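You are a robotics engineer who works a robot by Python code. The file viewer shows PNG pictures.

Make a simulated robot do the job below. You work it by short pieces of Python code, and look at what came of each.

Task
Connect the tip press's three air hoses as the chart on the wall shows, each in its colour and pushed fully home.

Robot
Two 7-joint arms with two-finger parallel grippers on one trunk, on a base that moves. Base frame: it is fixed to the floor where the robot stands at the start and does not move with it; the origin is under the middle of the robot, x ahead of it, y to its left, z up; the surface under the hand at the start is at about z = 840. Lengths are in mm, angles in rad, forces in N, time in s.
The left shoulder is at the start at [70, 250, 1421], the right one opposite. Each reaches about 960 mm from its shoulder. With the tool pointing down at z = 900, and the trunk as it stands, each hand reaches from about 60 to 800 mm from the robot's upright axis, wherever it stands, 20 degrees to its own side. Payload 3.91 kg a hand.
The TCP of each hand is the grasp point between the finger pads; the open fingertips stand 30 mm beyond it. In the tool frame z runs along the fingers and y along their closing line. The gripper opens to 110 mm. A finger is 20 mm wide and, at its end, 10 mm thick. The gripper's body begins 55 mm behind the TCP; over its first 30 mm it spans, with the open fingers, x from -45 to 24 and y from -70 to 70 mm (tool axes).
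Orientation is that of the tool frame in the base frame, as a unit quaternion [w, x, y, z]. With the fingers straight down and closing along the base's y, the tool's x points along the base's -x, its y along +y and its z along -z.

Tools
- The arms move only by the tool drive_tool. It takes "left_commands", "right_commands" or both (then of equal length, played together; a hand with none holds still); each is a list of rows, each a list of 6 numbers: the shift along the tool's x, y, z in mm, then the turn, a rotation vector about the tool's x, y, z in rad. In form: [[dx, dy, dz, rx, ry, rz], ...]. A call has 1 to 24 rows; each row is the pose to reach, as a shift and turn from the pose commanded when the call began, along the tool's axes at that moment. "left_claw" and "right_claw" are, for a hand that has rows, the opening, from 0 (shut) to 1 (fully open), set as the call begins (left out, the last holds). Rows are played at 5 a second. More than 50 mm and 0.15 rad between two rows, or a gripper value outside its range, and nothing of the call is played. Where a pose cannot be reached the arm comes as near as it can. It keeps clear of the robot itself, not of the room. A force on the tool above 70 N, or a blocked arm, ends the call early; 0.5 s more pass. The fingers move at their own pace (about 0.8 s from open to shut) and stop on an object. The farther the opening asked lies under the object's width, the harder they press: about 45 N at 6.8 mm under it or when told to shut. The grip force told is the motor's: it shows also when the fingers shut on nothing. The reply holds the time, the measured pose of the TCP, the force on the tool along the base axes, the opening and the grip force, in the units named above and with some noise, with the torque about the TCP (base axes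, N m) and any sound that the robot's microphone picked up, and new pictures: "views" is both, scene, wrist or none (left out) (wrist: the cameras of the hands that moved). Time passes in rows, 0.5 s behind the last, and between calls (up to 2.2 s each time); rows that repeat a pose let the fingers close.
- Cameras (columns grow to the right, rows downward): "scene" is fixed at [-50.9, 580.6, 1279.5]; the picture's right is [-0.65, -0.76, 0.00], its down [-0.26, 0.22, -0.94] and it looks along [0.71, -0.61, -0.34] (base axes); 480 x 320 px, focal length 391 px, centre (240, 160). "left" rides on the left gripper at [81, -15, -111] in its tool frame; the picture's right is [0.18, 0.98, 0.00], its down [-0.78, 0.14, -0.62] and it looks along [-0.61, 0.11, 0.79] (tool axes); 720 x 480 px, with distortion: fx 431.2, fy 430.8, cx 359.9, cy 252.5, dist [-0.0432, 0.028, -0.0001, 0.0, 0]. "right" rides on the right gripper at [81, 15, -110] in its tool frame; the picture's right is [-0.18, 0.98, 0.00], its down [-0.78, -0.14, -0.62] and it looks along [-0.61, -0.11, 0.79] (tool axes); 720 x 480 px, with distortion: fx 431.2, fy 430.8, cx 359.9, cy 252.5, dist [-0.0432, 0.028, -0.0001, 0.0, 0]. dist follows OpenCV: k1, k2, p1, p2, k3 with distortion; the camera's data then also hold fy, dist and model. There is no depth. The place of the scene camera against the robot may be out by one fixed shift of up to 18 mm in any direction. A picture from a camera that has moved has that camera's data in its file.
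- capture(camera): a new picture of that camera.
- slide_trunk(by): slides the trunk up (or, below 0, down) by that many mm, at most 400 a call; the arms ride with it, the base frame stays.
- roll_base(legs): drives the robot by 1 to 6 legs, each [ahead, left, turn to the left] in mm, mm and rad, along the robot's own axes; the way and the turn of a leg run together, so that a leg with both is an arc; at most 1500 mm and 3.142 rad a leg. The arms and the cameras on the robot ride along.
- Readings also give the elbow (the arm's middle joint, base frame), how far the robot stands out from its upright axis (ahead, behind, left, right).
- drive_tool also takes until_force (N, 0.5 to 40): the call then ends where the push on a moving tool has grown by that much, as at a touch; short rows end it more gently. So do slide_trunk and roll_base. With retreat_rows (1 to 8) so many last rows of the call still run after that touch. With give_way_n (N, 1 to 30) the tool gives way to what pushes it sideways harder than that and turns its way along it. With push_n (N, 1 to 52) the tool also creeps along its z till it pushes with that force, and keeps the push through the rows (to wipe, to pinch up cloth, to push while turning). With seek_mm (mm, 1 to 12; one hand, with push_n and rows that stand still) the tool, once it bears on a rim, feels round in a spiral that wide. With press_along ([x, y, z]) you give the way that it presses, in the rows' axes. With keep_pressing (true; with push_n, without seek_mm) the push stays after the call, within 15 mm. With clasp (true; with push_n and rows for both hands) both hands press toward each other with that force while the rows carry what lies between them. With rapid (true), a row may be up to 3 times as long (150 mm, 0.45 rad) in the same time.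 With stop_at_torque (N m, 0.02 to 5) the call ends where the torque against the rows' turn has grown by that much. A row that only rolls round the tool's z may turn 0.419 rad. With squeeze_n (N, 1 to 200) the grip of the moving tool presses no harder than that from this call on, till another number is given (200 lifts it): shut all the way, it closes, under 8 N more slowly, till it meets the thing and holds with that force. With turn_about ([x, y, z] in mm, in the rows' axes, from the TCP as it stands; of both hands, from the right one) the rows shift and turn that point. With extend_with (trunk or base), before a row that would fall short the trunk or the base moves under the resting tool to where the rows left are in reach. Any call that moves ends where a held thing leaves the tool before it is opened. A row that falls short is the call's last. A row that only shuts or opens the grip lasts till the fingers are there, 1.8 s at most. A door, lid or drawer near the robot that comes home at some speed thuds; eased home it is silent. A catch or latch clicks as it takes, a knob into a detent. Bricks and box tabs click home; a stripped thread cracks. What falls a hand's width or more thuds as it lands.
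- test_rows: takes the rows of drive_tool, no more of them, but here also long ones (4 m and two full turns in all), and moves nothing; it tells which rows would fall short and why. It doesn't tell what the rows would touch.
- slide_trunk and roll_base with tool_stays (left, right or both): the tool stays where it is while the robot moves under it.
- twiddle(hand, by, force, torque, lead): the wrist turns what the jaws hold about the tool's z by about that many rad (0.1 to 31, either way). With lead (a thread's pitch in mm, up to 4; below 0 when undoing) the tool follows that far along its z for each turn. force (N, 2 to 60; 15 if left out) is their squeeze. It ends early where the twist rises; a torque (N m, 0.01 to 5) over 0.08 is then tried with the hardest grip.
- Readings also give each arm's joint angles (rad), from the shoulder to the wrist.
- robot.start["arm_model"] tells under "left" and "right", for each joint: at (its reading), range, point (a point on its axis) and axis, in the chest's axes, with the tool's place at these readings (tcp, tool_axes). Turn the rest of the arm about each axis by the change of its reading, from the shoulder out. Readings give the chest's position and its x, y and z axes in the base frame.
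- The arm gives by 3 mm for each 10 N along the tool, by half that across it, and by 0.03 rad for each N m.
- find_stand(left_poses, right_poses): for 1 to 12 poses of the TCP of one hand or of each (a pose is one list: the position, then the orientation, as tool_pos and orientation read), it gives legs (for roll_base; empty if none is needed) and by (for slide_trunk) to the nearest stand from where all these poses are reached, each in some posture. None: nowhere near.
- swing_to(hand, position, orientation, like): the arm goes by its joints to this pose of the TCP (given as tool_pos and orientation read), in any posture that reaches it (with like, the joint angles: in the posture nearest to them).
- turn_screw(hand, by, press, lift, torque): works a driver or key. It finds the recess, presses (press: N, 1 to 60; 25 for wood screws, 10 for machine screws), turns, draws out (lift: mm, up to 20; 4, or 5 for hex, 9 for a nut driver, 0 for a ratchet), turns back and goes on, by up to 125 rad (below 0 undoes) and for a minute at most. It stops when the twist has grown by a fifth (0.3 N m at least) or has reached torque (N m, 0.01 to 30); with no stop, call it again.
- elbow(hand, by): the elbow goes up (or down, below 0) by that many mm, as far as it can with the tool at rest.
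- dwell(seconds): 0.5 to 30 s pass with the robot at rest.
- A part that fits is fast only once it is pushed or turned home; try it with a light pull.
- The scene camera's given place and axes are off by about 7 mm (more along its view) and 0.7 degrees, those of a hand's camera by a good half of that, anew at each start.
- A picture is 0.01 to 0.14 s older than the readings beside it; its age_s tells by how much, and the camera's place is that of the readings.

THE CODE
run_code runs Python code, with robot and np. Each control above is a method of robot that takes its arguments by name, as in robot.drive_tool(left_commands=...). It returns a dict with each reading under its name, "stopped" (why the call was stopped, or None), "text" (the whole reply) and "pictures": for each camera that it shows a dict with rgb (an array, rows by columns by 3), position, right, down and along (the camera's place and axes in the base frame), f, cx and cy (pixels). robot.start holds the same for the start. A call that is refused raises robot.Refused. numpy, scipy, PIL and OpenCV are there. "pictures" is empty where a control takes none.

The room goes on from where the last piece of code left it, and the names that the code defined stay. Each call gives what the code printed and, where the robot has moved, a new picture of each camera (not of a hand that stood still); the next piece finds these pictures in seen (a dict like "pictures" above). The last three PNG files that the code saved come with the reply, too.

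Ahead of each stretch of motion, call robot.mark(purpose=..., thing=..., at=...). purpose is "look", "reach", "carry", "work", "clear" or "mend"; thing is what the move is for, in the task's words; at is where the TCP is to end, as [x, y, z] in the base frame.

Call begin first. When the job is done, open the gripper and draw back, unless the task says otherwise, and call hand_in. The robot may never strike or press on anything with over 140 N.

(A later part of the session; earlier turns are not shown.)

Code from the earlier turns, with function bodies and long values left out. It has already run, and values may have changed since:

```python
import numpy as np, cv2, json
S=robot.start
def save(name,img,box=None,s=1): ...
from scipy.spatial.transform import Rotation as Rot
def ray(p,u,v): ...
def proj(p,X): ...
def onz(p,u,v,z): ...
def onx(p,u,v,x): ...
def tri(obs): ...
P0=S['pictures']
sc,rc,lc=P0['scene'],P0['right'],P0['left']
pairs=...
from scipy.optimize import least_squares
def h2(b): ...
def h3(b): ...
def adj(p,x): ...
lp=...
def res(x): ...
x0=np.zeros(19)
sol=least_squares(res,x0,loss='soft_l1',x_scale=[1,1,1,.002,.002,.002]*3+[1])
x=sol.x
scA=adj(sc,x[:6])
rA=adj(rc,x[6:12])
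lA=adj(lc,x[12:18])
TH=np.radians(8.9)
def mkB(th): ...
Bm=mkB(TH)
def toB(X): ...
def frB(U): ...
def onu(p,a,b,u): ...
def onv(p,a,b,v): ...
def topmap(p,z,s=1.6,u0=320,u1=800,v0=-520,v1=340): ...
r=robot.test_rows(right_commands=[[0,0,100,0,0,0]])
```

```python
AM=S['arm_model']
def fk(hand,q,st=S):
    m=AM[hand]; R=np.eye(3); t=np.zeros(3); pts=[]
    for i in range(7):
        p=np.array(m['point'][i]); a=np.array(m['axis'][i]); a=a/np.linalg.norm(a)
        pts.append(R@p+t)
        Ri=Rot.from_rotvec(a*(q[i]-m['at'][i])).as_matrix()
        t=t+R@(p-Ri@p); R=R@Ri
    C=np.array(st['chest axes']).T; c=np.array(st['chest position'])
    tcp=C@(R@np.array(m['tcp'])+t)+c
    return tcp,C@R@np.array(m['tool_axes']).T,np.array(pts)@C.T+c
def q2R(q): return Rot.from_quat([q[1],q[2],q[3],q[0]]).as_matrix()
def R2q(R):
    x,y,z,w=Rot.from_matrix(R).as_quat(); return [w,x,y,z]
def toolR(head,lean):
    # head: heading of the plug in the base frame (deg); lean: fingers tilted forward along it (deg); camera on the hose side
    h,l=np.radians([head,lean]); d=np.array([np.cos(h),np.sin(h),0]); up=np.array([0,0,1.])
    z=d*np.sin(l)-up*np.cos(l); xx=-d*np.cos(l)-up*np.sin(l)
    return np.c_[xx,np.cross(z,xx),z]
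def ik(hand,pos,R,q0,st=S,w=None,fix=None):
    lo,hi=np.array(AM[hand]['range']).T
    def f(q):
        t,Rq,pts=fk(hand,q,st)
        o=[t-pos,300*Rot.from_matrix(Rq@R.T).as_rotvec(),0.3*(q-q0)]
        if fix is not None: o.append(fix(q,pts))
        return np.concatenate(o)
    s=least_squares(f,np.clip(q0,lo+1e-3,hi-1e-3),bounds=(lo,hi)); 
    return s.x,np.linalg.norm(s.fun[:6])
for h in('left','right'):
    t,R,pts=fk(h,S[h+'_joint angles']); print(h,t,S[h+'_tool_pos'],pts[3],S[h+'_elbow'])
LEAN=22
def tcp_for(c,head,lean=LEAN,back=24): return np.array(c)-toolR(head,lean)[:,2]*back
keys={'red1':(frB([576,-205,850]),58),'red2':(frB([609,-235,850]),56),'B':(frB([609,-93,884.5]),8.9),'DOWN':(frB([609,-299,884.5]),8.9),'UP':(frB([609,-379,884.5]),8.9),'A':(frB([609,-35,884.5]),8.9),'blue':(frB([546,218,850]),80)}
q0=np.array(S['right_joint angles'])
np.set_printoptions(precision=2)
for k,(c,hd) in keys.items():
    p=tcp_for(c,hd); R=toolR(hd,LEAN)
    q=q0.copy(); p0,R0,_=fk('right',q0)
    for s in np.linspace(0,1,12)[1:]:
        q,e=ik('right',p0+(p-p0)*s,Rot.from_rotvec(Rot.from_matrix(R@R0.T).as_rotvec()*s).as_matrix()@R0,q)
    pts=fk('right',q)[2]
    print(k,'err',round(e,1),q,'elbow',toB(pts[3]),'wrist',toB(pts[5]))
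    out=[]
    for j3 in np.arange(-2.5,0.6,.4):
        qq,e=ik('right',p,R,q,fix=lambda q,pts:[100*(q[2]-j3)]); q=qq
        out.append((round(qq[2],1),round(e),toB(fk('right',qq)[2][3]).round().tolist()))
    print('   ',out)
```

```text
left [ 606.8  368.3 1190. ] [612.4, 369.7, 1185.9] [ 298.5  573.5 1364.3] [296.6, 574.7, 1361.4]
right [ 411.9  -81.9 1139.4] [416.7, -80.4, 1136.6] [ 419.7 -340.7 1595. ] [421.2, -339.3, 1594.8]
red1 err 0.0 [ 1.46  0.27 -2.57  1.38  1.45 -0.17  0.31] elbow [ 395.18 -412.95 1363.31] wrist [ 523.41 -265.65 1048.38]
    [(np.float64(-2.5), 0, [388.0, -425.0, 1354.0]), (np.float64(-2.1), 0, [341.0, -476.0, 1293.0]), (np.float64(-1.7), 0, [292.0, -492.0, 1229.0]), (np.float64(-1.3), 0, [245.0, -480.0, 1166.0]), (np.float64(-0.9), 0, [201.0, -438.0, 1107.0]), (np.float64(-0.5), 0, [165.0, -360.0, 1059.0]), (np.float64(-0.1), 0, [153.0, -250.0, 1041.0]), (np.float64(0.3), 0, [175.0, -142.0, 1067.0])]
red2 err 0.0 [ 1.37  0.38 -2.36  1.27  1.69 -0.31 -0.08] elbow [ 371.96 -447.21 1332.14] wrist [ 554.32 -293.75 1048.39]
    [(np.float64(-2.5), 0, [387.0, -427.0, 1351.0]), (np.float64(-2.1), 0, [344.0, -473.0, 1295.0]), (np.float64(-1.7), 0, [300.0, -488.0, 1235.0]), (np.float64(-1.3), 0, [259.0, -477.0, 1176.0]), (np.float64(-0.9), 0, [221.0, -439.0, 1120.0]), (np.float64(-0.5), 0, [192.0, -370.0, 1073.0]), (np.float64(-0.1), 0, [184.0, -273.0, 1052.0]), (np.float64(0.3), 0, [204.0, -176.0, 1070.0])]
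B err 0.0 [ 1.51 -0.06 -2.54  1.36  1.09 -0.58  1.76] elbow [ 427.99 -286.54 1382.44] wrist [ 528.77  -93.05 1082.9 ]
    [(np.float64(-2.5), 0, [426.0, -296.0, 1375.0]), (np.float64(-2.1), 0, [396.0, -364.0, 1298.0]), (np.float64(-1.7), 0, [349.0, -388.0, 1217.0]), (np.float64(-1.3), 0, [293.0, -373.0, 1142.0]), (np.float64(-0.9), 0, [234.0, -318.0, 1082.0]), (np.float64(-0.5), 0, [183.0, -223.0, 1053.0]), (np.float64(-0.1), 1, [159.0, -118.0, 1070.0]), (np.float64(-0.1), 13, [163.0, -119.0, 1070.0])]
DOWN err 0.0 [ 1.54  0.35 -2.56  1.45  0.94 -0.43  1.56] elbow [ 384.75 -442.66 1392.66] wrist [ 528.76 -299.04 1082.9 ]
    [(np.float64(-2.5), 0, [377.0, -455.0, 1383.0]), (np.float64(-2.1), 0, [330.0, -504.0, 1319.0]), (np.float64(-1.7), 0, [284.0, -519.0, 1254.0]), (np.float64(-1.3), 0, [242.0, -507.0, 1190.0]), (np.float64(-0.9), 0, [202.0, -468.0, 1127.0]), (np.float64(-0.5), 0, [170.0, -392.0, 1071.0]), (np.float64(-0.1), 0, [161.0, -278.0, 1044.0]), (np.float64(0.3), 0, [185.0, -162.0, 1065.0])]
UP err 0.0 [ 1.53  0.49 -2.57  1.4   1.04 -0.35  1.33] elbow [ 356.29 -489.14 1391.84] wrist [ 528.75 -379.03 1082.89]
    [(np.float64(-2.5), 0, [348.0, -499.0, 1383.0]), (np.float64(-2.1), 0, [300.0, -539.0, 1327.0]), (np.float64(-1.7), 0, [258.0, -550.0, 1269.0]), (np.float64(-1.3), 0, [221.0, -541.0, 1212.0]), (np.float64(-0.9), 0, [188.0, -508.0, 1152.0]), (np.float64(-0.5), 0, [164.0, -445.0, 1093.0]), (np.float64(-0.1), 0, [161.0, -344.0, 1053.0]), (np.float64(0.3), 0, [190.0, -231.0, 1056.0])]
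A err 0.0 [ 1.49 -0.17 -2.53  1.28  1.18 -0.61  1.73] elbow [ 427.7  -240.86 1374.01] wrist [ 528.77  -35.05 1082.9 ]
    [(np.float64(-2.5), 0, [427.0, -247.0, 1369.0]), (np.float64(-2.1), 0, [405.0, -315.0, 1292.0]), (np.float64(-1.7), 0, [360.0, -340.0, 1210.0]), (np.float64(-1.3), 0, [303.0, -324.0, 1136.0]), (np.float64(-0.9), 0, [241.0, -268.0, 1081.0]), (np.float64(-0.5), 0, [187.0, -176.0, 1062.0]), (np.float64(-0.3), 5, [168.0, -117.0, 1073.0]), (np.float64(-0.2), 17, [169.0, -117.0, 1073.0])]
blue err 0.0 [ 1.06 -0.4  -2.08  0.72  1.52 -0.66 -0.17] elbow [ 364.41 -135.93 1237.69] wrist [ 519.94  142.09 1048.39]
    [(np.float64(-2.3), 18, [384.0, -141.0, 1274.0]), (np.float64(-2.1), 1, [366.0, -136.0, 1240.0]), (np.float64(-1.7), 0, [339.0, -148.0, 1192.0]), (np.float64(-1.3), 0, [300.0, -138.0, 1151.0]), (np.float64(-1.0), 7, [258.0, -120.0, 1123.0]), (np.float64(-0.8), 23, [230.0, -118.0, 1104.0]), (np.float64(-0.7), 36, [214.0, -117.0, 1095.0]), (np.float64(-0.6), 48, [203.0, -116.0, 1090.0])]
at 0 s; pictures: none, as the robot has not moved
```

```python
print('cabinet corner',onu(lA,*h2((945,265)),775), 'red thing',toB(tri([(scA,*h3((3,915))),(lA,*h2((1130,15)))])[0]))
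def cont(hand,p,R,q0,st=S,n=12,fixf=None):
    q=np.array(q0,float); p0,R0,_=fk(hand,q,st); qs=[q]
    for s in np.linspace(0,1,n+1)[1:]:
        q,e=ik(hand,p0+(p-p0)*s,Rot.from_rotvec(Rot.from_matrix(R@R0.T).as_rotvec()*s).as_matrix()@R0,q,st,fix=None if fixf is None else fixf(s)); qs.append(q)
    return np.array(qs),e
def j3to(a,b): return lambda s:(lambda q,pts:[100*(q[2]-(a+(b-a)*s))])
def linpath(hand,qa,qb,st=S,n=10):
    pa=fk(hand,qa,st)[0]; pb=fk(hand,qb,st)[0]; d=(pb-pa)/np.linalg.norm(pb-pa)
    for s in np.linspace(0,1,n+1):
        t,R,pts=fk(hand,qa+(qb-qa)*s,st); w=t-pa
        print(round(s,1),'tcp',toB(t).round(),'dev',np.linalg.norm(w-d*(w@d)).round(),'z',toB(R[:,2]),'elb',toB(pts[3]).round(),'wr',toB(pts[5]).round())
c,hd=keys['red1']; R=toolR(hd,LEAN); p=tcp_for(c,hd,back=24+110)
for j3 in(-0.4,-0.1):
    qs,e=cont('right',p,R,q0,n=24,fixf=j3to(q0[2],j3)); print(qs[-1],e)
    linpath('right',q0,qs[-1])
q=qs[-1]
for k in['red1','B','red2','DOWN','blue','UP','A']:
    c,hd=keys[k]; qs,e=cont('right',tcp_for(c,hd),toolR(hd,LEAN),q); q=qs[-1]
    print(k,round(e,1),q,toB(fk('right',q)[2][3]))
```

```text
cabinet corner [775.   403.58 812.62] red thing [634.97 451.8  845.15]
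[ 0.32  0.3  -0.4   1.69  0.61 -1.53 -0.55] 5.758783470354662e-05
0.0 tcp [ 394. -145. 1139.] dev 0.0 z [ 0.  0. -1.] elb [ 362. -402. 1595.] wr [ 394. -145. 1329.]
0.1 tcp [ 396.  -77. 1134.] dev 64.0 z [ 0.01  0.12 -0.99] elb [ 386. -404. 1534.] wr [ 393. -100. 1323.]
0.2 tcp [ 401.  -17. 1142.] dev 118.0 z [ 0.03  0.25 -0.97] elb [ 399. -406. 1471.] wr [ 395.  -65. 1325.]
0.3 tcp [ 416.   29. 1158.] dev 161.0 z [ 0.07  0.38 -0.92] elb [ 402. -407. 1406.] wr [ 403.  -43. 1333.]
0.4 tcp [ 441.   55. 1176.] dev 194.0 z [ 0.12  0.48 -0.87] elb [ 394. -406. 1342.] wr [ 419.  -37. 1341.]
0.5 tcp [ 477.   58. 1189.] dev 215.0 z [ 0.18  0.55 -0.81] elb [ 375. -405. 1281.] wr [ 442.  -46. 1343.]
0.6 tcp [ 517.   37. 1186.] dev 223.0 z [ 0.26  0.57 -0.78] elb [ 347. -403. 1223.] wr [ 469.  -72. 1334.]
0.7 tcp [ 555.   -8. 1164.] dev 211.0 z [ 0.32  0.55 -0.77] elb [ 308. -401. 1171.] wr [ 494. -112. 1311.]
0.8 tcp [ 579.  -74. 1118.] dev 172.0 z [ 0.35  0.48 -0.8 ] elb [ 262. -397. 1126.] wr [ 512. -165. 1271.]
0.9 tcp [ 577. -154. 1052.] dev 103.0 z [ 0.33  0.39 -0.86] elb [ 208. -393. 1089.] wr [ 515. -228. 1216.]
1.0 tcp [ 543. -243.  974.] dev 0.0 z [ 0.25  0.28 -0.93] elb [ 149. -389. 1062.] wr [ 496. -297. 1150.]
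[ 0.24  0.01 -0.1   1.69  0.34 -1.68 -0.83] 7.820557074613782e-05
0.0 tcp [ 394. -145. 1139.] dev 0.0 z [ 0.  0. -1.] elb [ 362. -402. 1595.] wr [ 394. -145. 1329.]
0.1 tcp [ 394.  -61. 1139.] dev 77.0 z [ 0.03  0.13 -0.99] elb [ 391. -393. 1533.] wr [ 387.  -85. 1327.]
0.2 tcp [ 396.   16. 1156.] dev 143.0 z [ 0.07  0.28 -0.96] elb [ 408. -384. 1467.] wr [ 382.  -37. 1338.]
0.3 tcp [ 408.   77. 1190.] dev 196.0 z [ 0.12  0.44 -0.89] elb [ 413. -374. 1399.] wr [ 385.   -7. 1359.]
0.4 tcp [ 435.  112. 1229.] dev 236.0 z [ 0.19  0.56 -0.8 ] elb [ 406. -363. 1332.] wr [ 399.    5. 1382.]
0.5 tcp [ 479.  115. 1261.] dev 266.0 z [ 0.28  0.64 -0.72] elb [ 388. -351. 1267.] wr [ 426.   -6. 1397.]
0.6 tcp [ 533.   85. 1270.] dev 282.0 z [ 0.38  0.65 -0.66] elb [ 358. -338. 1206.] wr [ 461.  -37. 1396.]
0.7 tcp [ 583.   25. 1246.] dev 274.0 z [ 0.46  0.59 -0.66] elb [ 317. -324. 1150.] wr [ 496.  -87. 1372.]
0.8 tcp [ 613.  -57. 1182.] dev 229.0 z [ 0.48  0.49 -0.73] elb [ 267. -310. 1103.] wr [ 522. -151. 1320.]
0.9 tcp [ 604. -151. 1087.] dev 138.0 z [ 0.41  0.38 -0.83] elb [ 209. -295. 1065.] wr [ 525. -223. 1244.]
1.0 tcp [ 543. -243.  974.] dev 0.0 z [ 0.25  0.28 -0.93] elb [ 144. -279. 1038.] wr [ 496. -297. 1150.]
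red1 0.0 [ 0.26 -0.03 -0.14  1.39  0.3  -1.4  -0.88] [ 152.95 -260.99 1040.54]
B 0.0 [ 0.24 -0.4  -0.13  1.36 -0.37 -1.27  0.05] [ 159.23 -117.62 1069.63]
red2 0.0 [ 0.35 -0.02 -0.1   1.27  0.32 -1.37 -0.9 ] [ 184.34 -273.36 1052.4 ]
DOWN 0.0 [ 0.28 -0.14  0.08  1.45 -0.08 -1.35 -0.22] [ 167.69 -223.52 1047.19]
blue 0.0 [ 0.63 -0.4  -1.06  0.72  0.55 -1.03 -0.46] [ 274.83 -121.88 1135.33]
UP 0.0 [ 0.4   0.43 -0.48  1.4   0.47 -1.22  0.2 ] [ 163.23 -439.59 1090.37]
A 0.0 [ 0.45 -0.08 -0.76  1.28  0.03 -1.34  0.61] [ 220.08 -239.62 1069.57]
at 0 s; pictures: none, as the robot has not moved
```

```python
def swinginfo(hand,qa,qb,st=S,n=20):
    pa=fk(hand,qa,st)[0]; pb=fk(hand,qb,st)[0]; L=np.linalg.norm(pb-pa); d=(pb-pa)/L; dev=0; ev=1e9; zmin=1e9; umax=-1e9
    for s in np.linspace(0,1,n+1):
        t,R,pts=fk(hand,qa+(qb-qa)*s,st); w=t-pa
        dev=max(dev,np.linalg.norm(w-d*np.clip(w@d,0,L))); ev=min(ev,toB(pts[3])[1]); zmin=min(zmin,t[2]); umax=max(umax,toB(t)[0])
    return dict(dev=round(dev),elbv=round(ev),zmin=round(zmin),umax=round(umax))
R=toolR(58,LEAN)
for U in([540,-200,980],[520,-170,1000],[540,-150,980],[560,-180,960],[560,-215,950],[540,-120,990]):
    p=frB(U)
    for j3 in(-0.8,-0.65,-0.5):
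        qs,e=cont('right',p,R,q0,n=10,fixf=j3to(q0[2],j3)); q=qs[-1]
        o=[]
        for k in['red1','B','red2','DOWN']:
            c,hd=keys[k]; q2,e=cont('right',tcp_for(c,hd),toolR(hd,LEAN),q,n=5); q=q2[-1]; o.append(round(toB(fk('right',q)[2][3])[1]))
        print(U,j3,qs[-1],swinginfo('right',q0,qs[-1]),o)
```

```text
[540, -200, 980] -0.8 [ 0.51  0.49 -0.8   1.72  0.78 -1.35 -0.23] {'dev': 172, 'elbv': -459, 'zmin': 980, 'umax': 550} [-428, -288, -421, -410]
[540, -200, 980] -0.65 [ 0.42  0.4  -0.65  1.72  0.7  -1.44 -0.33] {'dev': 196, 'elbv': -427, 'zmin': 980, 'umax': 557} [-400, -256, -395, -374]
[540, -200, 980] -0.5 [ 0.34  0.29 -0.5   1.72  0.59 -1.53 -0.44] {'dev': 223, 'elbv': -405, 'zmin': 980, 'umax': 567} [-365, -218, -364, -332]
[520, -170, 1000] -0.8 [ 0.49  0.45 -0.8   1.81  0.73 -1.43 -0.16] {'dev': 171, 'elbv': -447, 'zmin': 1000, 'umax': 526} [-425, -285, -418, -406]
[520, -170, 1000] -0.65 [ 0.39  0.36 -0.65  1.81  0.64 -1.52 -0.27] {'dev': 197, 'elbv': -416, 'zmin': 1000, 'umax': 533} [-395, -250, -391, -368]
[520, -170, 1000] -0.5 [ 0.31  0.23 -0.5   1.81  0.53 -1.6  -0.4 ] {'dev': 227, 'elbv': -402, 'zmin': 1000, 'umax': 542} [-358, -211, -357, -323]
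[540, -150, 980] -0.8 [ 0.49  0.37 -0.8   1.71  0.69 -1.4  -0.2 ] {'dev': 186, 'elbv': -421, 'zmin': 980, 'umax': 548} [-420, -279, -414, -400]
[540, -150, 980] -0.65 [ 0.4   0.28 -0.65  1.71  0.59 -1.49 -0.31] {'dev': 215, 'elbv': -405, 'zmin': 980, 'umax': 556} [-389, -243, -385, -360]
[540, -150, 980] -0.5 [ 0.32  0.16 -0.5   1.71  0.48 -1.56 -0.44] {'dev': 248, 'elbv': -402, 'zmin': 980, 'umax': 565} [-350, -202, -350, -314]
[560, -180, 960] -0.8 [ 0.51  0.4  -0.8   1.62  0.74 -1.33 -0.27] {'dev': 189, 'elbv': -431, 'zmin': 960, 'umax': 572} [-424, -283, -417, -404]
[560, -180, 960] -0.65 [ 0.43  0.32 -0.65  1.62  0.65 -1.41 -0.37] {'dev': 215, 'elbv': -410, 'zmin': 960, 'umax': 580} [-394, -249, -390, -366]
[560, -180, 960] -0.5 [ 0.36  0.21 -0.5   1.62  0.54 -1.49 -0.48] {'dev': 245, 'elbv': -402, 'zmin': 960, 'umax': 591} [-358, -210, -357, -323]
[560, -215, 950] -0.8 [ 0.51  0.47 -0.8   1.6   0.8  -1.28 -0.31] {'dev': 184, 'elbv': -454, 'zmin': 950, 'umax': 575} [-427, -288, -421, -410]
[560, -215, 950] -0.65 [ 0.43  0.39 -0.65  1.6   0.71 -1.37 -0.4 ] {'dev': 207, 'elbv': -424, 'zmin': 950, 'umax': 584} [-400, -256, -395, -374]
[560, -215, 950] -0.5 [ 0.36  0.29 -0.5   1.6   0.61 -1.45 -0.51] {'dev': 233, 'elbv': -405, 'zmin': 950, 'umax': 595} [-366, -219, -364, -333]
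[540, -120, 990] -0.8 [ 0.49  0.31 -0.8   1.71  0.64 -1.45 -0.17] {'dev': 190, 'elbv': -408, 'zmin': 990, 'umax': 546} [-416, -274, -410, -394]
[540, -120, 990] -0.65 [ 0.4   0.21 -0.65  1.71  0.53 -1.53 -0.29] {'dev': 222, 'elbv': -402, 'zmin': 990, 'umax': 554} [-382, -236, -379, -351]
[540, -120, 990] -0.5 [ 0.32  0.08 -0.5   1.71  0.41 -1.6  -0.43] {'dev': 259, 'elbv': -402, 'zmin': 990, 'umax': 564} [-340, -193, -342, -303]
at 0 s; pictures: none, as the robot has not moved
```

```python
save('a.png',sc['rgb'],(120,245,190,290),16)
for k,a in {'btip1':(384,797),'btip2':(402,836),'bb1':(463,777),'bb2':(485,813)}.items(): print(k,toB(onz(scA,*h3(a),850)))
c=frB([547,217,850]); hd=8.9+69
R=toolR(hd,LEAN); p=tcp_for(c,hd,back=24+95); print(p)
for j3 in(-1.1,-0.9):
    qs,e=cont('right',p,R,q0,n=16,fixf=j3to(q0[2],j3)); qb=qs[-1]; print(qb,e,swinginfo('right',q0,qb))
linpath('right',q0,qb)
qs,e=cont('right',tcp_for(c,hd),R,qb,n=5); print('grip',qs[-1],e)
qs,e=cont('right',tcp_for(c,hd)+frB([-10,-30,70]),R,qs[-1],n=5); ql=qs[-1]; print('lift',ql,e)
pu=tcp_for(frB([609-70,-379,895]),8.9); Ru=toolR(8.9,LEAN)
for j3 in(-0.2,0.0):
    qs,e=cont('right',pu,Ru,ql,n=12,fixf=j3to(ql[2],j3)); print(qs[-1],e,swinginfo('right',ql,qs[-1]))
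    linpath('right',ql,qs[-1])
```

```text
btip1 [559.26 265.27 850.  ]
btip2 [521.98 279.4  850.  ]
bb1 [540.25 222.61 850.  ]
bb2 [503.33 235.92 850.  ]
[497.5  255.43 960.33]
[ 0.64 -0.23 -1.1   1.17  0.57 -1.3  -0.27] 9.911022129789974e-05 {'dev': 114, 'elbv': -402, 'zmin': 960, 'umax': 543}
[ 0.51 -0.31 -0.9   1.17  0.37 -1.37 -0.41] 9.345690055428091e-05 {'dev': 158, 'elbv': -402, 'zmin': 960, 'umax': 553}
0.0 tcp [ 394. -145. 1139.] dev 0.0 z [ 0.  0. -1.] elb [ 362. -402. 1595.] wr [ 394. -145. 1329.]
0.1 tcp [ 417.  -77. 1123.] dev 19.0 z [ 0.06  0.08 -1.  ] elb [ 392. -381. 1542.] wr [ 405.  -91. 1312.]
0.2 tcp [ 433.   -6. 1115.] dev 47.0 z [ 0.11  0.17 -0.98] elb [ 413. -360. 1486.] wr [ 412.  -39. 1301.]
0.3 tcp [ 448.   63. 1115.] dev 82.0 z [ 0.16  0.28 -0.95] elb [ 423. -337. 1427.] wr [ 418.    9. 1295.]
0.4 tcp [ 463.  122. 1121.] dev 116.0 z [ 0.2   0.38 -0.9 ] elb [ 423. -313. 1368.] wr [ 425.   50. 1293.]
0.5 tcp [ 483.  168. 1129.] dev 144.0 z [ 0.24  0.45 -0.86] elb [ 414. -288. 1310.] wr [ 437.   82. 1292.]
0.6 tcp [ 506.  197. 1129.] dev 158.0 z [ 0.28  0.49 -0.82] elb [ 395. -262. 1256.] wr [ 453.  103. 1286.]
0.7 tcp [ 530.  209. 1116.] dev 153.0 z [ 0.3   0.49 -0.81] elb [ 367. -235. 1206.] wr [ 473.  115. 1271.]
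0.8 tcp [ 549.  206. 1084.] dev 126.0 z [ 0.3   0.46 -0.83] elb [ 332. -207. 1163.] wr [ 492.  118. 1242.]
0.9 tcp [ 552.  193. 1030.] dev 74.0 z [ 0.25  0.41 -0.88] elb [ 291. -180. 1128.] wr [ 505.  115. 1197.]
1.0 tcp [531. 175. 960.] dev 0.0 z [ 0.13  0.35 -0.93] elb [ 245. -152. 1101.] wr [ 505.  109. 1136.]
grip [ 0.62 -0.4  -1.05  0.73  0.51 -1.04 -0.42] 0.0007114498710448402
lift [ 0.6  -0.27 -1.04  1.11  0.51 -1.27 -0.33] 4.644197174816225e-05
[ 0.16  0.33 -0.2   1.65  0.33 -1.35  0.06] 1.5838144943231777e-05 {'dev': 53, 'elbv': -395, 'zmin': 894, 'umax': 573}
0.0 tcp [534. 179. 942.] dev 0.0 z [ 0.13  0.35 -0.93] elb [ 269. -171. 1112.] wr [ 508.  112. 1118.]
0.1 tcp [546. 137. 933.] dev 14.0 z [ 0.14  0.36 -0.92] elb [ 257. -193. 1098.] wr [ 518.   69. 1108.]
0.2 tcp [557.  92. 923.] dev 28.0 z [ 0.16  0.36 -0.92] elb [ 243. -216. 1085.] wr [ 526.   23. 1098.]
0.3 tcp [565.  42. 914.] dev 39.0 z [ 0.18  0.35 -0.92] elb [ 227. -239. 1074.] wr [ 530.  -25. 1088.]
0.4 tcp [571. -12. 906.] dev 47.0 z [ 0.21  0.34 -0.92] elb [ 210. -261. 1064.] wr [ 531.  -76. 1080.]
0.5 tcp [573. -69. 899.] dev 52.0 z [ 0.24  0.31 -0.92] elb [ 192. -284. 1056.] wr [ 527. -127. 1074.]
0.6 tcp [ 572. -129.  895.] dev 52.0 z [ 0.27  0.27 -0.93] elb [ 173. -306. 1051.] wr [ 520. -180. 1071.]
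0.7 tcp [ 567. -191.  894.] dev 48.0 z [ 0.3   0.21 -0.93] elb [ 153. -329. 1047.] wr [ 510. -232. 1071.]
0.8 tcp [ 558. -254.  897.] dev 38.0 z [ 0.33  0.15 -0.93] elb [ 132. -351. 1046.] wr [ 496. -283. 1074.]
0.9 tcp [ 546. -317.  905.] dev 22.0 z [ 0.35  0.08 -0.93] elb [ 112. -373. 1047.] wr [ 478. -332. 1082.]
1.0 tcp [ 530. -379.  917.] dev 0.0 z [ 0.37  0.   -0.93] elb [  91. -395. 1050.] wr [ 459. -379. 1093.]
[ 0.14  0.14 -0.    1.65  0.19 -1.41 -0.14] 1.263126791668981e-05 {'dev': 59, 'elbv': -323, 'zmin': 912, 'umax': 591}
0.0 tcp [534. 179. 942.] dev 0.0 z [ 0.13  0.35 -0.93] elb [ 269. -171. 1112.] wr [ 508.  112. 1118.]
0.1 tcp [549. 145. 942.] dev 15.0 z [ 0.15  0.37 -0.92] elb [ 257. -186. 1099.] wr [ 520.   74. 1116.]
0.2 tcp [563. 105. 940.] dev 30.0 z [ 0.17  0.38 -0.91] elb [ 243. -201. 1087.] wr [ 530.   32. 1112.]
0.3 tcp [575.  59. 936.] dev 42.0 z [ 0.2   0.38 -0.9 ] elb [ 228. -216. 1076.] wr [ 536.  -13. 1107.]
0.4 tcp [585.   7. 931.] dev 52.0 z [ 0.24  0.37 -0.9 ] elb [ 212. -232. 1066.] wr [ 539.  -62. 1101.]
0.5 tcp [590. -50. 925.] dev 58.0 z [ 0.27  0.34 -0.9 ] elb [ 195. -247. 1057.] wr [ 538. -114. 1096.]
0.6 tcp [ 590. -111.  919.] dev 59.0 z [ 0.3   0.29 -0.91] elb [ 176. -262. 1049.] wr [ 532. -167. 1091.]
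0.7 tcp [ 584. -176.  914.] dev 54.0 z [ 0.33  0.24 -0.91] elb [ 158. -278. 1043.] wr [ 521. -221. 1088.]
0.8 tcp [ 573. -243.  912.] dev 43.0 z [ 0.36  0.17 -0.92] elb [ 138. -293. 1038.] wr [ 505. -275. 1086.]
0.9 tcp [ 554. -311.  913.] dev 25.0 z [ 0.37  0.09 -0.92] elb [ 118. -308. 1034.] wr [ 484. -328. 1088.]
1.0 tcp [ 530. -379.  917.] dev 0.0 z [ 0.37  0.   -0.93] elb [  97. -323. 1032.] wr [ 459. -379. 1093.]
at 0 s; pictures: a.png
```

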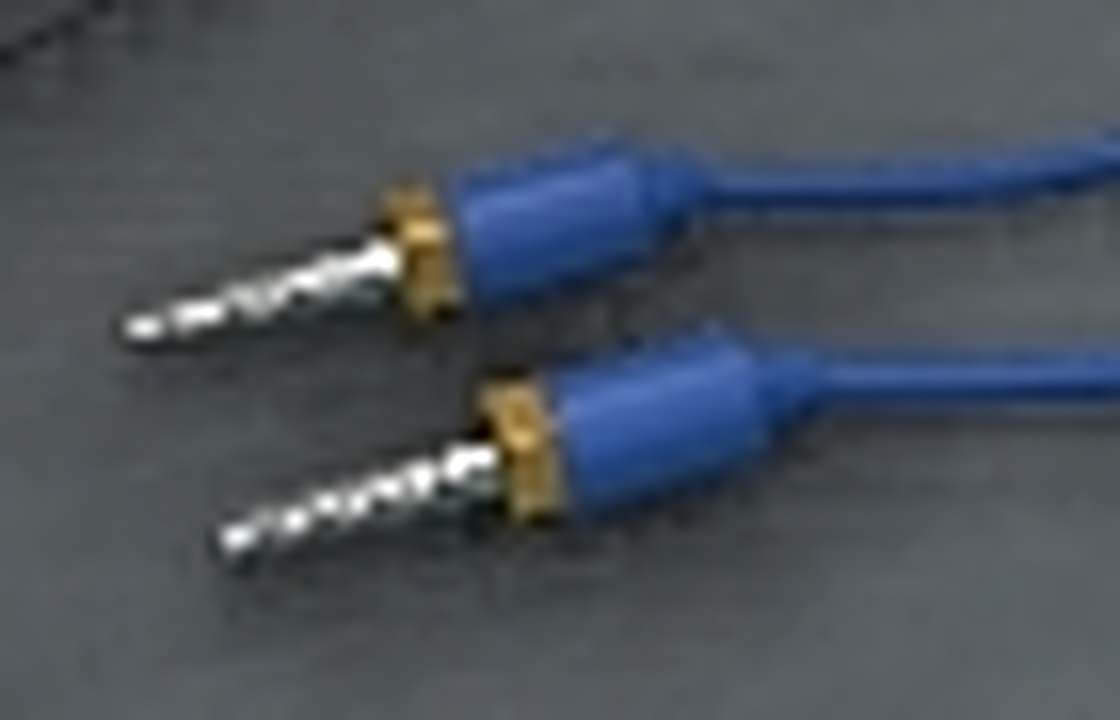

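```python
LOG=[]  # pictures with the tool pose at the time
def pose(st,h): return np.array(st[h+'_tool_pos'],float),q2R(st[h+'_orientation'])
for h in('left','right'): LOG.append(dict(hand=h,pic=P0[h],pose=pose(S,h),w=S[h+'_width'],name=h+'0'))
ST=S
def show(st,h):
    p,R=pose(st,h)
    print('stopped:',st['stopped'],'| t',st['time_s'],'| tcpB',toB(p),'| F(B)',toB(st[h+'_ft_force']),'M',st[h+'_moment'],'| w',st[h+'_width'],st[h+'_grip_force'],'| elbowB',toB(st[h+'_elbow']),'| q',st[h+'_joint angles'])
def snap(h,name):
    r=robot.capture(camera=h); pic=r['pictures'][h]
    st=r if h+'_tool_pos' in r else ST
    e=dict(hand=h,pic=pic,pose=pose(st,h),w=st[h+'_width'],name=name); LOG.append(e); return e
c=frB([541,221,850]); hd=8.9+67
R=toolR(hd,LEAN); p=tcp_for(c,hd,back=24+90)
qs,e=cont('right',p,R,q0,n=16,fixf=j3to(q0[2],-1.0)); qb=qs[-1]; print(qb,e,swinginfo('right',q0,qb))
robot.mark(purpose='reach',thing='blue hose, first plug',at=tcp_for(c,hd).tolist())
ST=robot.swing_to(hand='right',position=p.tolist(),orientation=R2q(R),like=qb.tolist())
print(ST['text']); show(ST,'right')
CMD={'right':(p,R),'left':pose(S,'left')}
r=robot.capture(camera='right'); print(r.keys(), r['text'])
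e1=snap('right','r1'); save('a.png',e1['pic']['rgb'],None,2)
```

```text
[ 0.55 -0.28 -1.    1.17  0.43 -1.33 -0.3 ] 9.466914011482644e-05 {'dev': 136, 'elbv': -402, 'zmin': 956, 'umax': 542}
Traceback (most recent call last):
  File "code9", line 17, in <module>
    ST=robot.swing_to(hand='right',position=p.tolist(),orientation=R2q(R),like=qb.tolist())
Refused: it found no way there; nothing moved
at 0 s; pictures: scene
```

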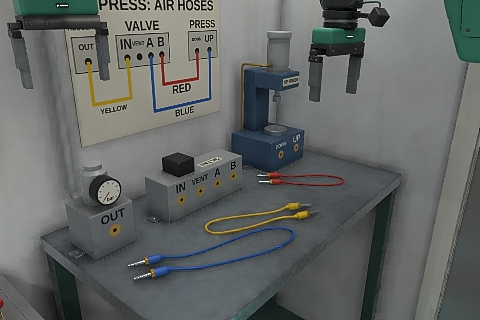

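```python
CMD={'right':pose(S,'right'),'left':pose(S,'left')}
def row(h,p,R):
    p0,R0=CMD[h]; return np.r_[R0.T@(np.array(p)-p0),Rot.from_matrix(R0.T@R).as_rotvec()].tolist()
print(robot.test_rows(right_commands=[row('right',p,R)])['text'])
print(robot.test_rows(right_commands=[row('right',p,R),row('right',tcp_for(c,hd),R)])['text'])
print(robot.test_rows(left_commands=[row('left',p,R),row('left',tcp_for(c,hd),R)])['text'])
print(robot.find_stand(right_poses=[list(p)+R2q(R),list(tcp_for(c,hd))+R2q(R)])['text'])
```

```text
every row is in reach
right hand would fall short: row 2 (row 2: the arm would meet the robot's body; short by 6.0 mm and 0.0 rad; the last pose is in reach with the trunk moved by -50.0 mm; with extend_with the robot looks for a place from which the rows are in reach)
every row is in reach
legs: [[0.0, 75.0, 0.0]]
by: -200.0
at 0 s; pictures: scene
```

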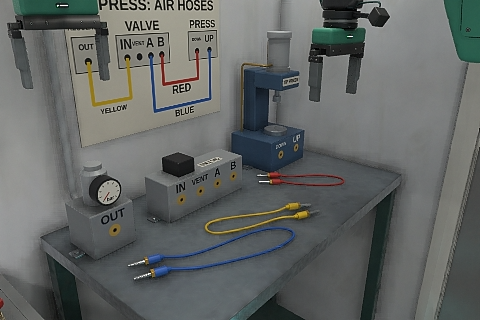

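```python
from scipy.spatial.transform import Slerp
from scipy.special import comb
def bez(P,s):
    n=len(P)-1; return sum(comb(n,i)*((1-s)**(n-i)*s**i)[:,None]*np.array(P[i]) for i in range(n+1))
def path(h,ctrl,R1,vmax=42,wmax=0.14,rspan=(0,1),nmin=3):
    # Bezier from the commanded pose through control points; the turn runs over rspan of the way
    p0,R0=CMD[h]; s=np.linspace(0,1,400); X=bez([p0]+list(ctrl),s)
    L=np.r_[0,np.cumsum(np.linalg.norm(np.diff(X,axis=0),axis=1))]
    rv=Rot.from_matrix(R1@R0.T).as_rotvec(); ang=np.linalg.norm(rv)
    fr=np.clip(((L/L[-1] if L[-1]>1e-6 else s)-rspan[0])/(rspan[1]-rspan[0]),0,1)
    c=np.r_[0,np.cumsum(np.maximum(np.diff(L)/vmax,np.diff(fr)*ang/wmax))]
    n=max(nmin,int(np.ceil(c[-1]+1.3)))
    w=np.ones(n); w[0]=w[-1]=.45
    if n>4: w[1]=w[-2]=.9
    t=np.cumsum(w)/w.sum()*c[-1]
    si=np.interp(t,c,s); Xi=bez([p0]+list(ctrl),si); fi=np.interp(si,s,fr)
    return [(Xi[i],Rot.from_rotvec(rv*fi[i]).as_matrix()@R0) for i in range(n)]
def go(h,poses,claw=None,test=True,**kw):
    global ST
    for i in range(0,len(poses),24):
        part=poses[i:i+24]; rows=[row(h,*x) for x in part]
        if test:
            t=robot.test_rows(**{h+'_commands':rows})['text']
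            if 'every row is in reach' not in t: print('NOT MOVED:',t); return None
        a={h+'_commands':rows}
        if claw is not None: a[h+'_claw']=claw
        ST=robot.drive_tool(**a,**kw)
        if ST['stopped'] or any(k in kw for k in('push_n','give_way_n')): CMD[h]=pose(ST,h)
        else: CMD[h]=part[-1]
        show(ST,h)
        extra=[l for l in ST['text'].split('\n') if not l.startswith(('left_','right_','time_s','trunk travel','robot x','stands','chest'))]
        if extra: print(extra)
        if ST['stopped']: break
    return ST
def predict(h,poses,st=None):
    st=st or ST; q=np.array(st[h+'_joint angles']); out=[]
    for p,R in poses:
        q,e=ik(h,p,R,q,st); out.append(np.r_[q,e,toB(fk(h,q,st)[2][3])])
    return np.array(out)
pl=frB([425,-45,1085]); Rl=toolR(8.9+70,LEAN)
ps=path('right',[pl],Rl); print(len(ps)); print(predict('right',ps))
print(robot.test_rows(right_commands=[row('right',*x) for x in ps])['text'])
```

```text
12
[[   2.05    0.25   -2.39    2.16    1.63   -0.76    1.64    0.    366.1  -397.24 1590.42]
 [   2.04    0.24   -2.39    2.17    1.57   -0.73    1.59    0.    369.69 -392.27 1587.22]
 [   2.03    0.22   -2.39    2.17    1.5    -0.7     1.52    0.    373.5  -387.12 1583.41]
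 [   2.02    0.21   -2.39    2.16    1.44   -0.67    1.45    0.    377.13 -382.31 1579.37]
 [   2.01    0.19   -2.39    2.16    1.38   -0.64    1.38    0.    380.61 -377.75 1575.16]
 [   1.99    0.18   -2.4     2.15    1.32   -0.6     1.31    0.    383.94 -373.24 1570.91]
 [   1.98    0.17   -2.4     2.14    1.26   -0.57    1.23    0.    387.13 -368.54 1566.79]
 [   1.97    0.15   -2.41    2.13    1.21   -0.52    1.15    0.    390.21 -363.32 1563.01]
 [   1.96    0.14   -2.42    2.12    1.16   -0.48    1.07    0.    393.18 -357.22 1559.8 ]
 [   1.96    0.12   -2.44    2.1     1.11   -0.42    0.99    0.    396.03 -349.79 1557.38]
 [   1.95    0.1    -2.45    2.08    1.08   -0.37    0.91    0.    398.49 -341.69 1555.95]
 [   1.95    0.08   -2.46    2.07    1.06   -0.34    0.87    0.    399.67 -337.16 1555.43]]
every row is in reach
at 0 s; pictures: scene
```

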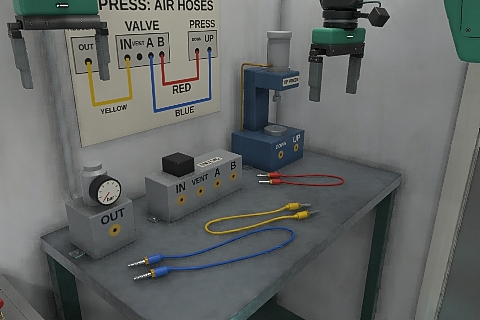

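```python
pl=frB([420,-30,1085]); Rl=toolR(8.9+72,LEAN)
ps=path('right',[pl],Rl,rspan=(0.15,1))
robot.mark(purpose='reach',thing='blue hose, first plug',at=tcp_for(c,hd).tolist())
go('right',ps,claw=34/110)
r=robot.capture(camera='right'); print(list(r.keys()), r['text'])
e1=snap('right','r1'); save('a.png',e1['pic']['rgb'],None,2)
```

```text
stopped: None | t 3.6 | tcpB [ 416.82  -30.35 1085.3 ] | F(B) [ 0.65  0.3  -0.2 ] M [0.02, 0.03, 0.02] | w 33.4 0.0 | elbowB [ 402.98 -388.93 1495.1 ] | q [1.799, 0.216, -2.271, 2.084, 1.15, -0.56, 0.642]
["right joints allow a turn about the tool's z of: [3.665, -4.363]"]
['stopped', 'text', 'taken', 'pictures'] taken
at 4 s; pictures: scene, right, a.png
```

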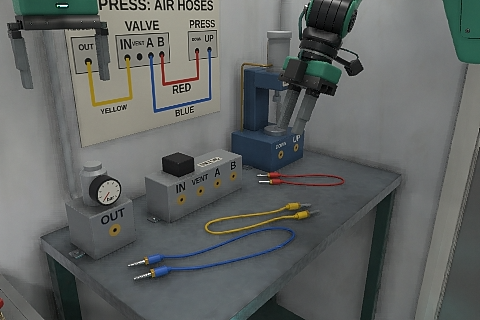

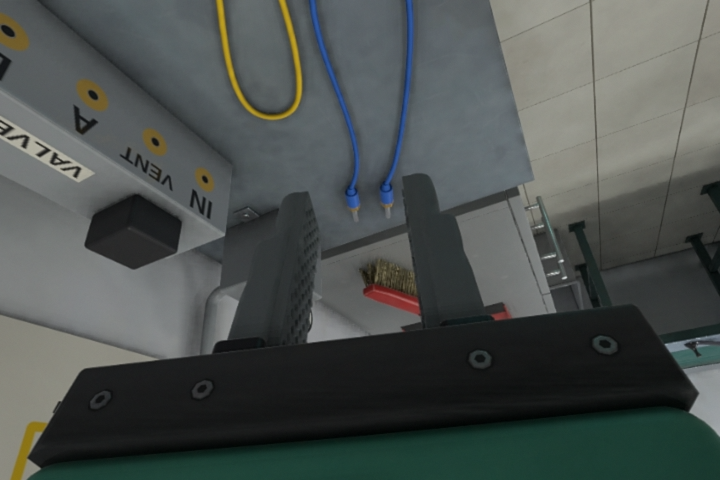

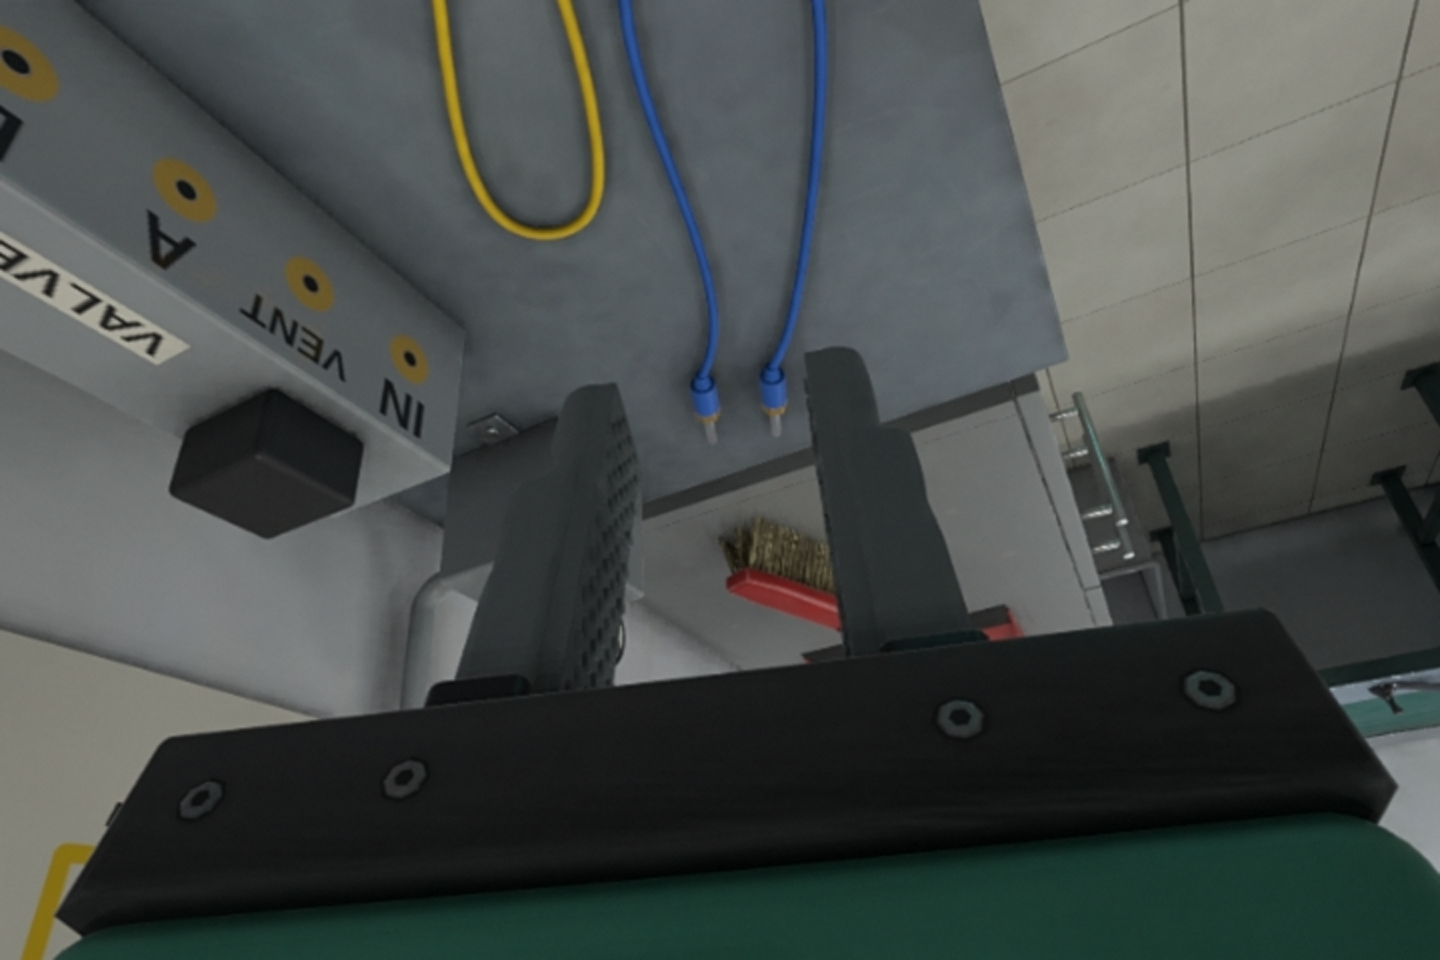

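```python
pc=e1['pic']
print('table corner',toB(onz(pc,*h2((1068,358)),841)),'cab',toB(onz(pc,*h2((1035,372)),812)),toB(onz(pc,*h2((1110,625)),812)))
for z in(780,700,600): print('handle',z,toB(onz(pc,*h2((1078,395)),z)),toB(onz(pc,*h2((1122,522)),z)))
for a in[(1153,453),(1420,378),(1388,477),(1200,542)]: print('floor',toB(onz(pc,*h2(a),0)))
for k,(a,b) in {'IN':((1284,414),(409,358)),'B':((947,501),(16,61)),'valveTL':((1413,448),(451,469)),'valveBL':((1311,358),(466,329))}.items():
    X,e=tri([(rc,*h2(a)),(pc,*h2(b))]); print(k,toB(X),e)
print(ST['text'])
```

```text
table corner [348.18 319.47 841.  ] cab [368.13 364.47 812.  ] [374.8  903.49 812.  ]
handle 780 [344.14 458.41 780.  ] [334.51 704.04 780.  ]
handle 700 [339.02 584.76 700.  ] [327.35 882.43 700.  ]
handle 600 [332.62 742.69 600.  ] [ 318.4  1105.41  600.  ]
floor [ 153.61 2072.59    0.  ]
floor [-446.6  2086.97    0.  ]
floor [-450.71 2622.01    0.  ]
floor [  53.35 2750.19    0.  ]
IN [602.1   58.7  912.59] [1.35 1.35]
B [590.57 -97.55 923.93] [2.38 2.38]
valveTL [605.75  91.78 950.09] [2.11 2.11]
valveBL [605.4   91.56 870.81] [2.39 2.39]
time_s: 3.6
left_tool_pos: [612.3, 369.8, 1185.8]
left_orientation: [-0.001, -0.001, 1.0, -0.001]
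left_ft_force: [0.2, -0.3, -0.1]
left_moment: [0.0, 0.01, 0.01]
left_width: 109.9
left_grip_force: 0.2
left_joint angles: [1.304, 0.99, -1.304, 1.656, 1.428, -1.621, 0.644]
left_elbow: [298.9, 572.7, 1363.5]
right_tool_pos: [416.5, 34.5, 1085.3]
right_orientation: [0.145, -0.636, 0.747, 0.125]
right_ft_force: [0.6, 0.4, -0.2]
right_moment: [0.02, 0.03, 0.02]
right_width: 33.4
right_grip_force: 0.0
right_joint angles: [1.799, 0.216, -2.271, 2.084, 1.15, -0.56, 0.642]
right_elbow: [458.3, -321.9, 1495.1]
right joints allow a turn about the tool's z of: [3.665, -4.363]
trunk travel left (down, up): [-856.0, 84.0]
robot x, y, heading: [2.0, 1.4, 0.002]
stands out: [666.0, 290.0, 654.0, 398.0]
chest position: [5.5, 1.0, 1418.5]
chest axes: [[1.0, 0.0, -0.004], [0.0, 1.0, -0.0014], [0.004, 0.0014, 1.0]]
at 4 s; pictures: none, as the robot has not moved
```

```python
for k,b in {'IN':(409,358),'VENT':(309,283),'A':(185,190),'B':(16,61)}.items(): print(k,onu(pc,*h2(b),627))
robot.mark(purpose='reach',thing='blue hose, first plug',at=tcp_for(c,hd).tolist())
ST=robot.roll_base(legs=[[-46,195,0]])
print(ST['text'])
CMD={'right':pose(ST,'right'),'left':pose(ST,'left')}
e2=snap('right','r2'); save('a.png',e2['pic']['rgb'],None,2)
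l2=snap('left','l2')
```

```text
IN [627.    81.1  884.48]
VENT [627.    23.91 884.1 ]
A [627.   -31.94 883.71]
B [627.   -89.05 882.29]
time_s: 5.9
left_tool_pos: [567.8, 562.8, 1185.9]
left_orientation: [-0.001, 0.0, 1.0, -0.001]
left_ft_force: [-0.7, -0.1, -0.1]
left_moment: [0.04, 0.01, 0.01]
left_width: 109.9
left_grip_force: 0.0
left_joint angles: [1.304, 0.988, -1.304, 1.656, 1.428, -1.621, 0.646]
left_elbow: [254.7, 768.1, 1364.0]
right_tool_pos: [371.4, 229.8, 1085.6]
right_orientation: [0.146, -0.635, 0.748, 0.125]
right_ft_force: [-0.6, -0.5, 0.5]
right_moment: [0.06, -0.03, -0.01]
right_width: 33.4
right_grip_force: 0.0
right_joint angles: [1.799, 0.218, -2.272, 2.084, 1.15, -0.56, 0.642]
right_elbow: [408.6, -126.4, 1498.2]
trunk travel left (down, up): [-855.0, 85.0]
robot x, y, heading: [-45.6, 199.9, -0.003]
stands out: [666.0, 290.0, 654.0, 399.0]
chest position: [-40.4, 197.7, 1419.6]
chest axes: [[1.0, -0.0015, -0.0039], [0.0015, 1.0, -0.0014], [0.0039, 0.0014, 1.0]]
at 6 s; pictures: scene, right, left, a.png
```

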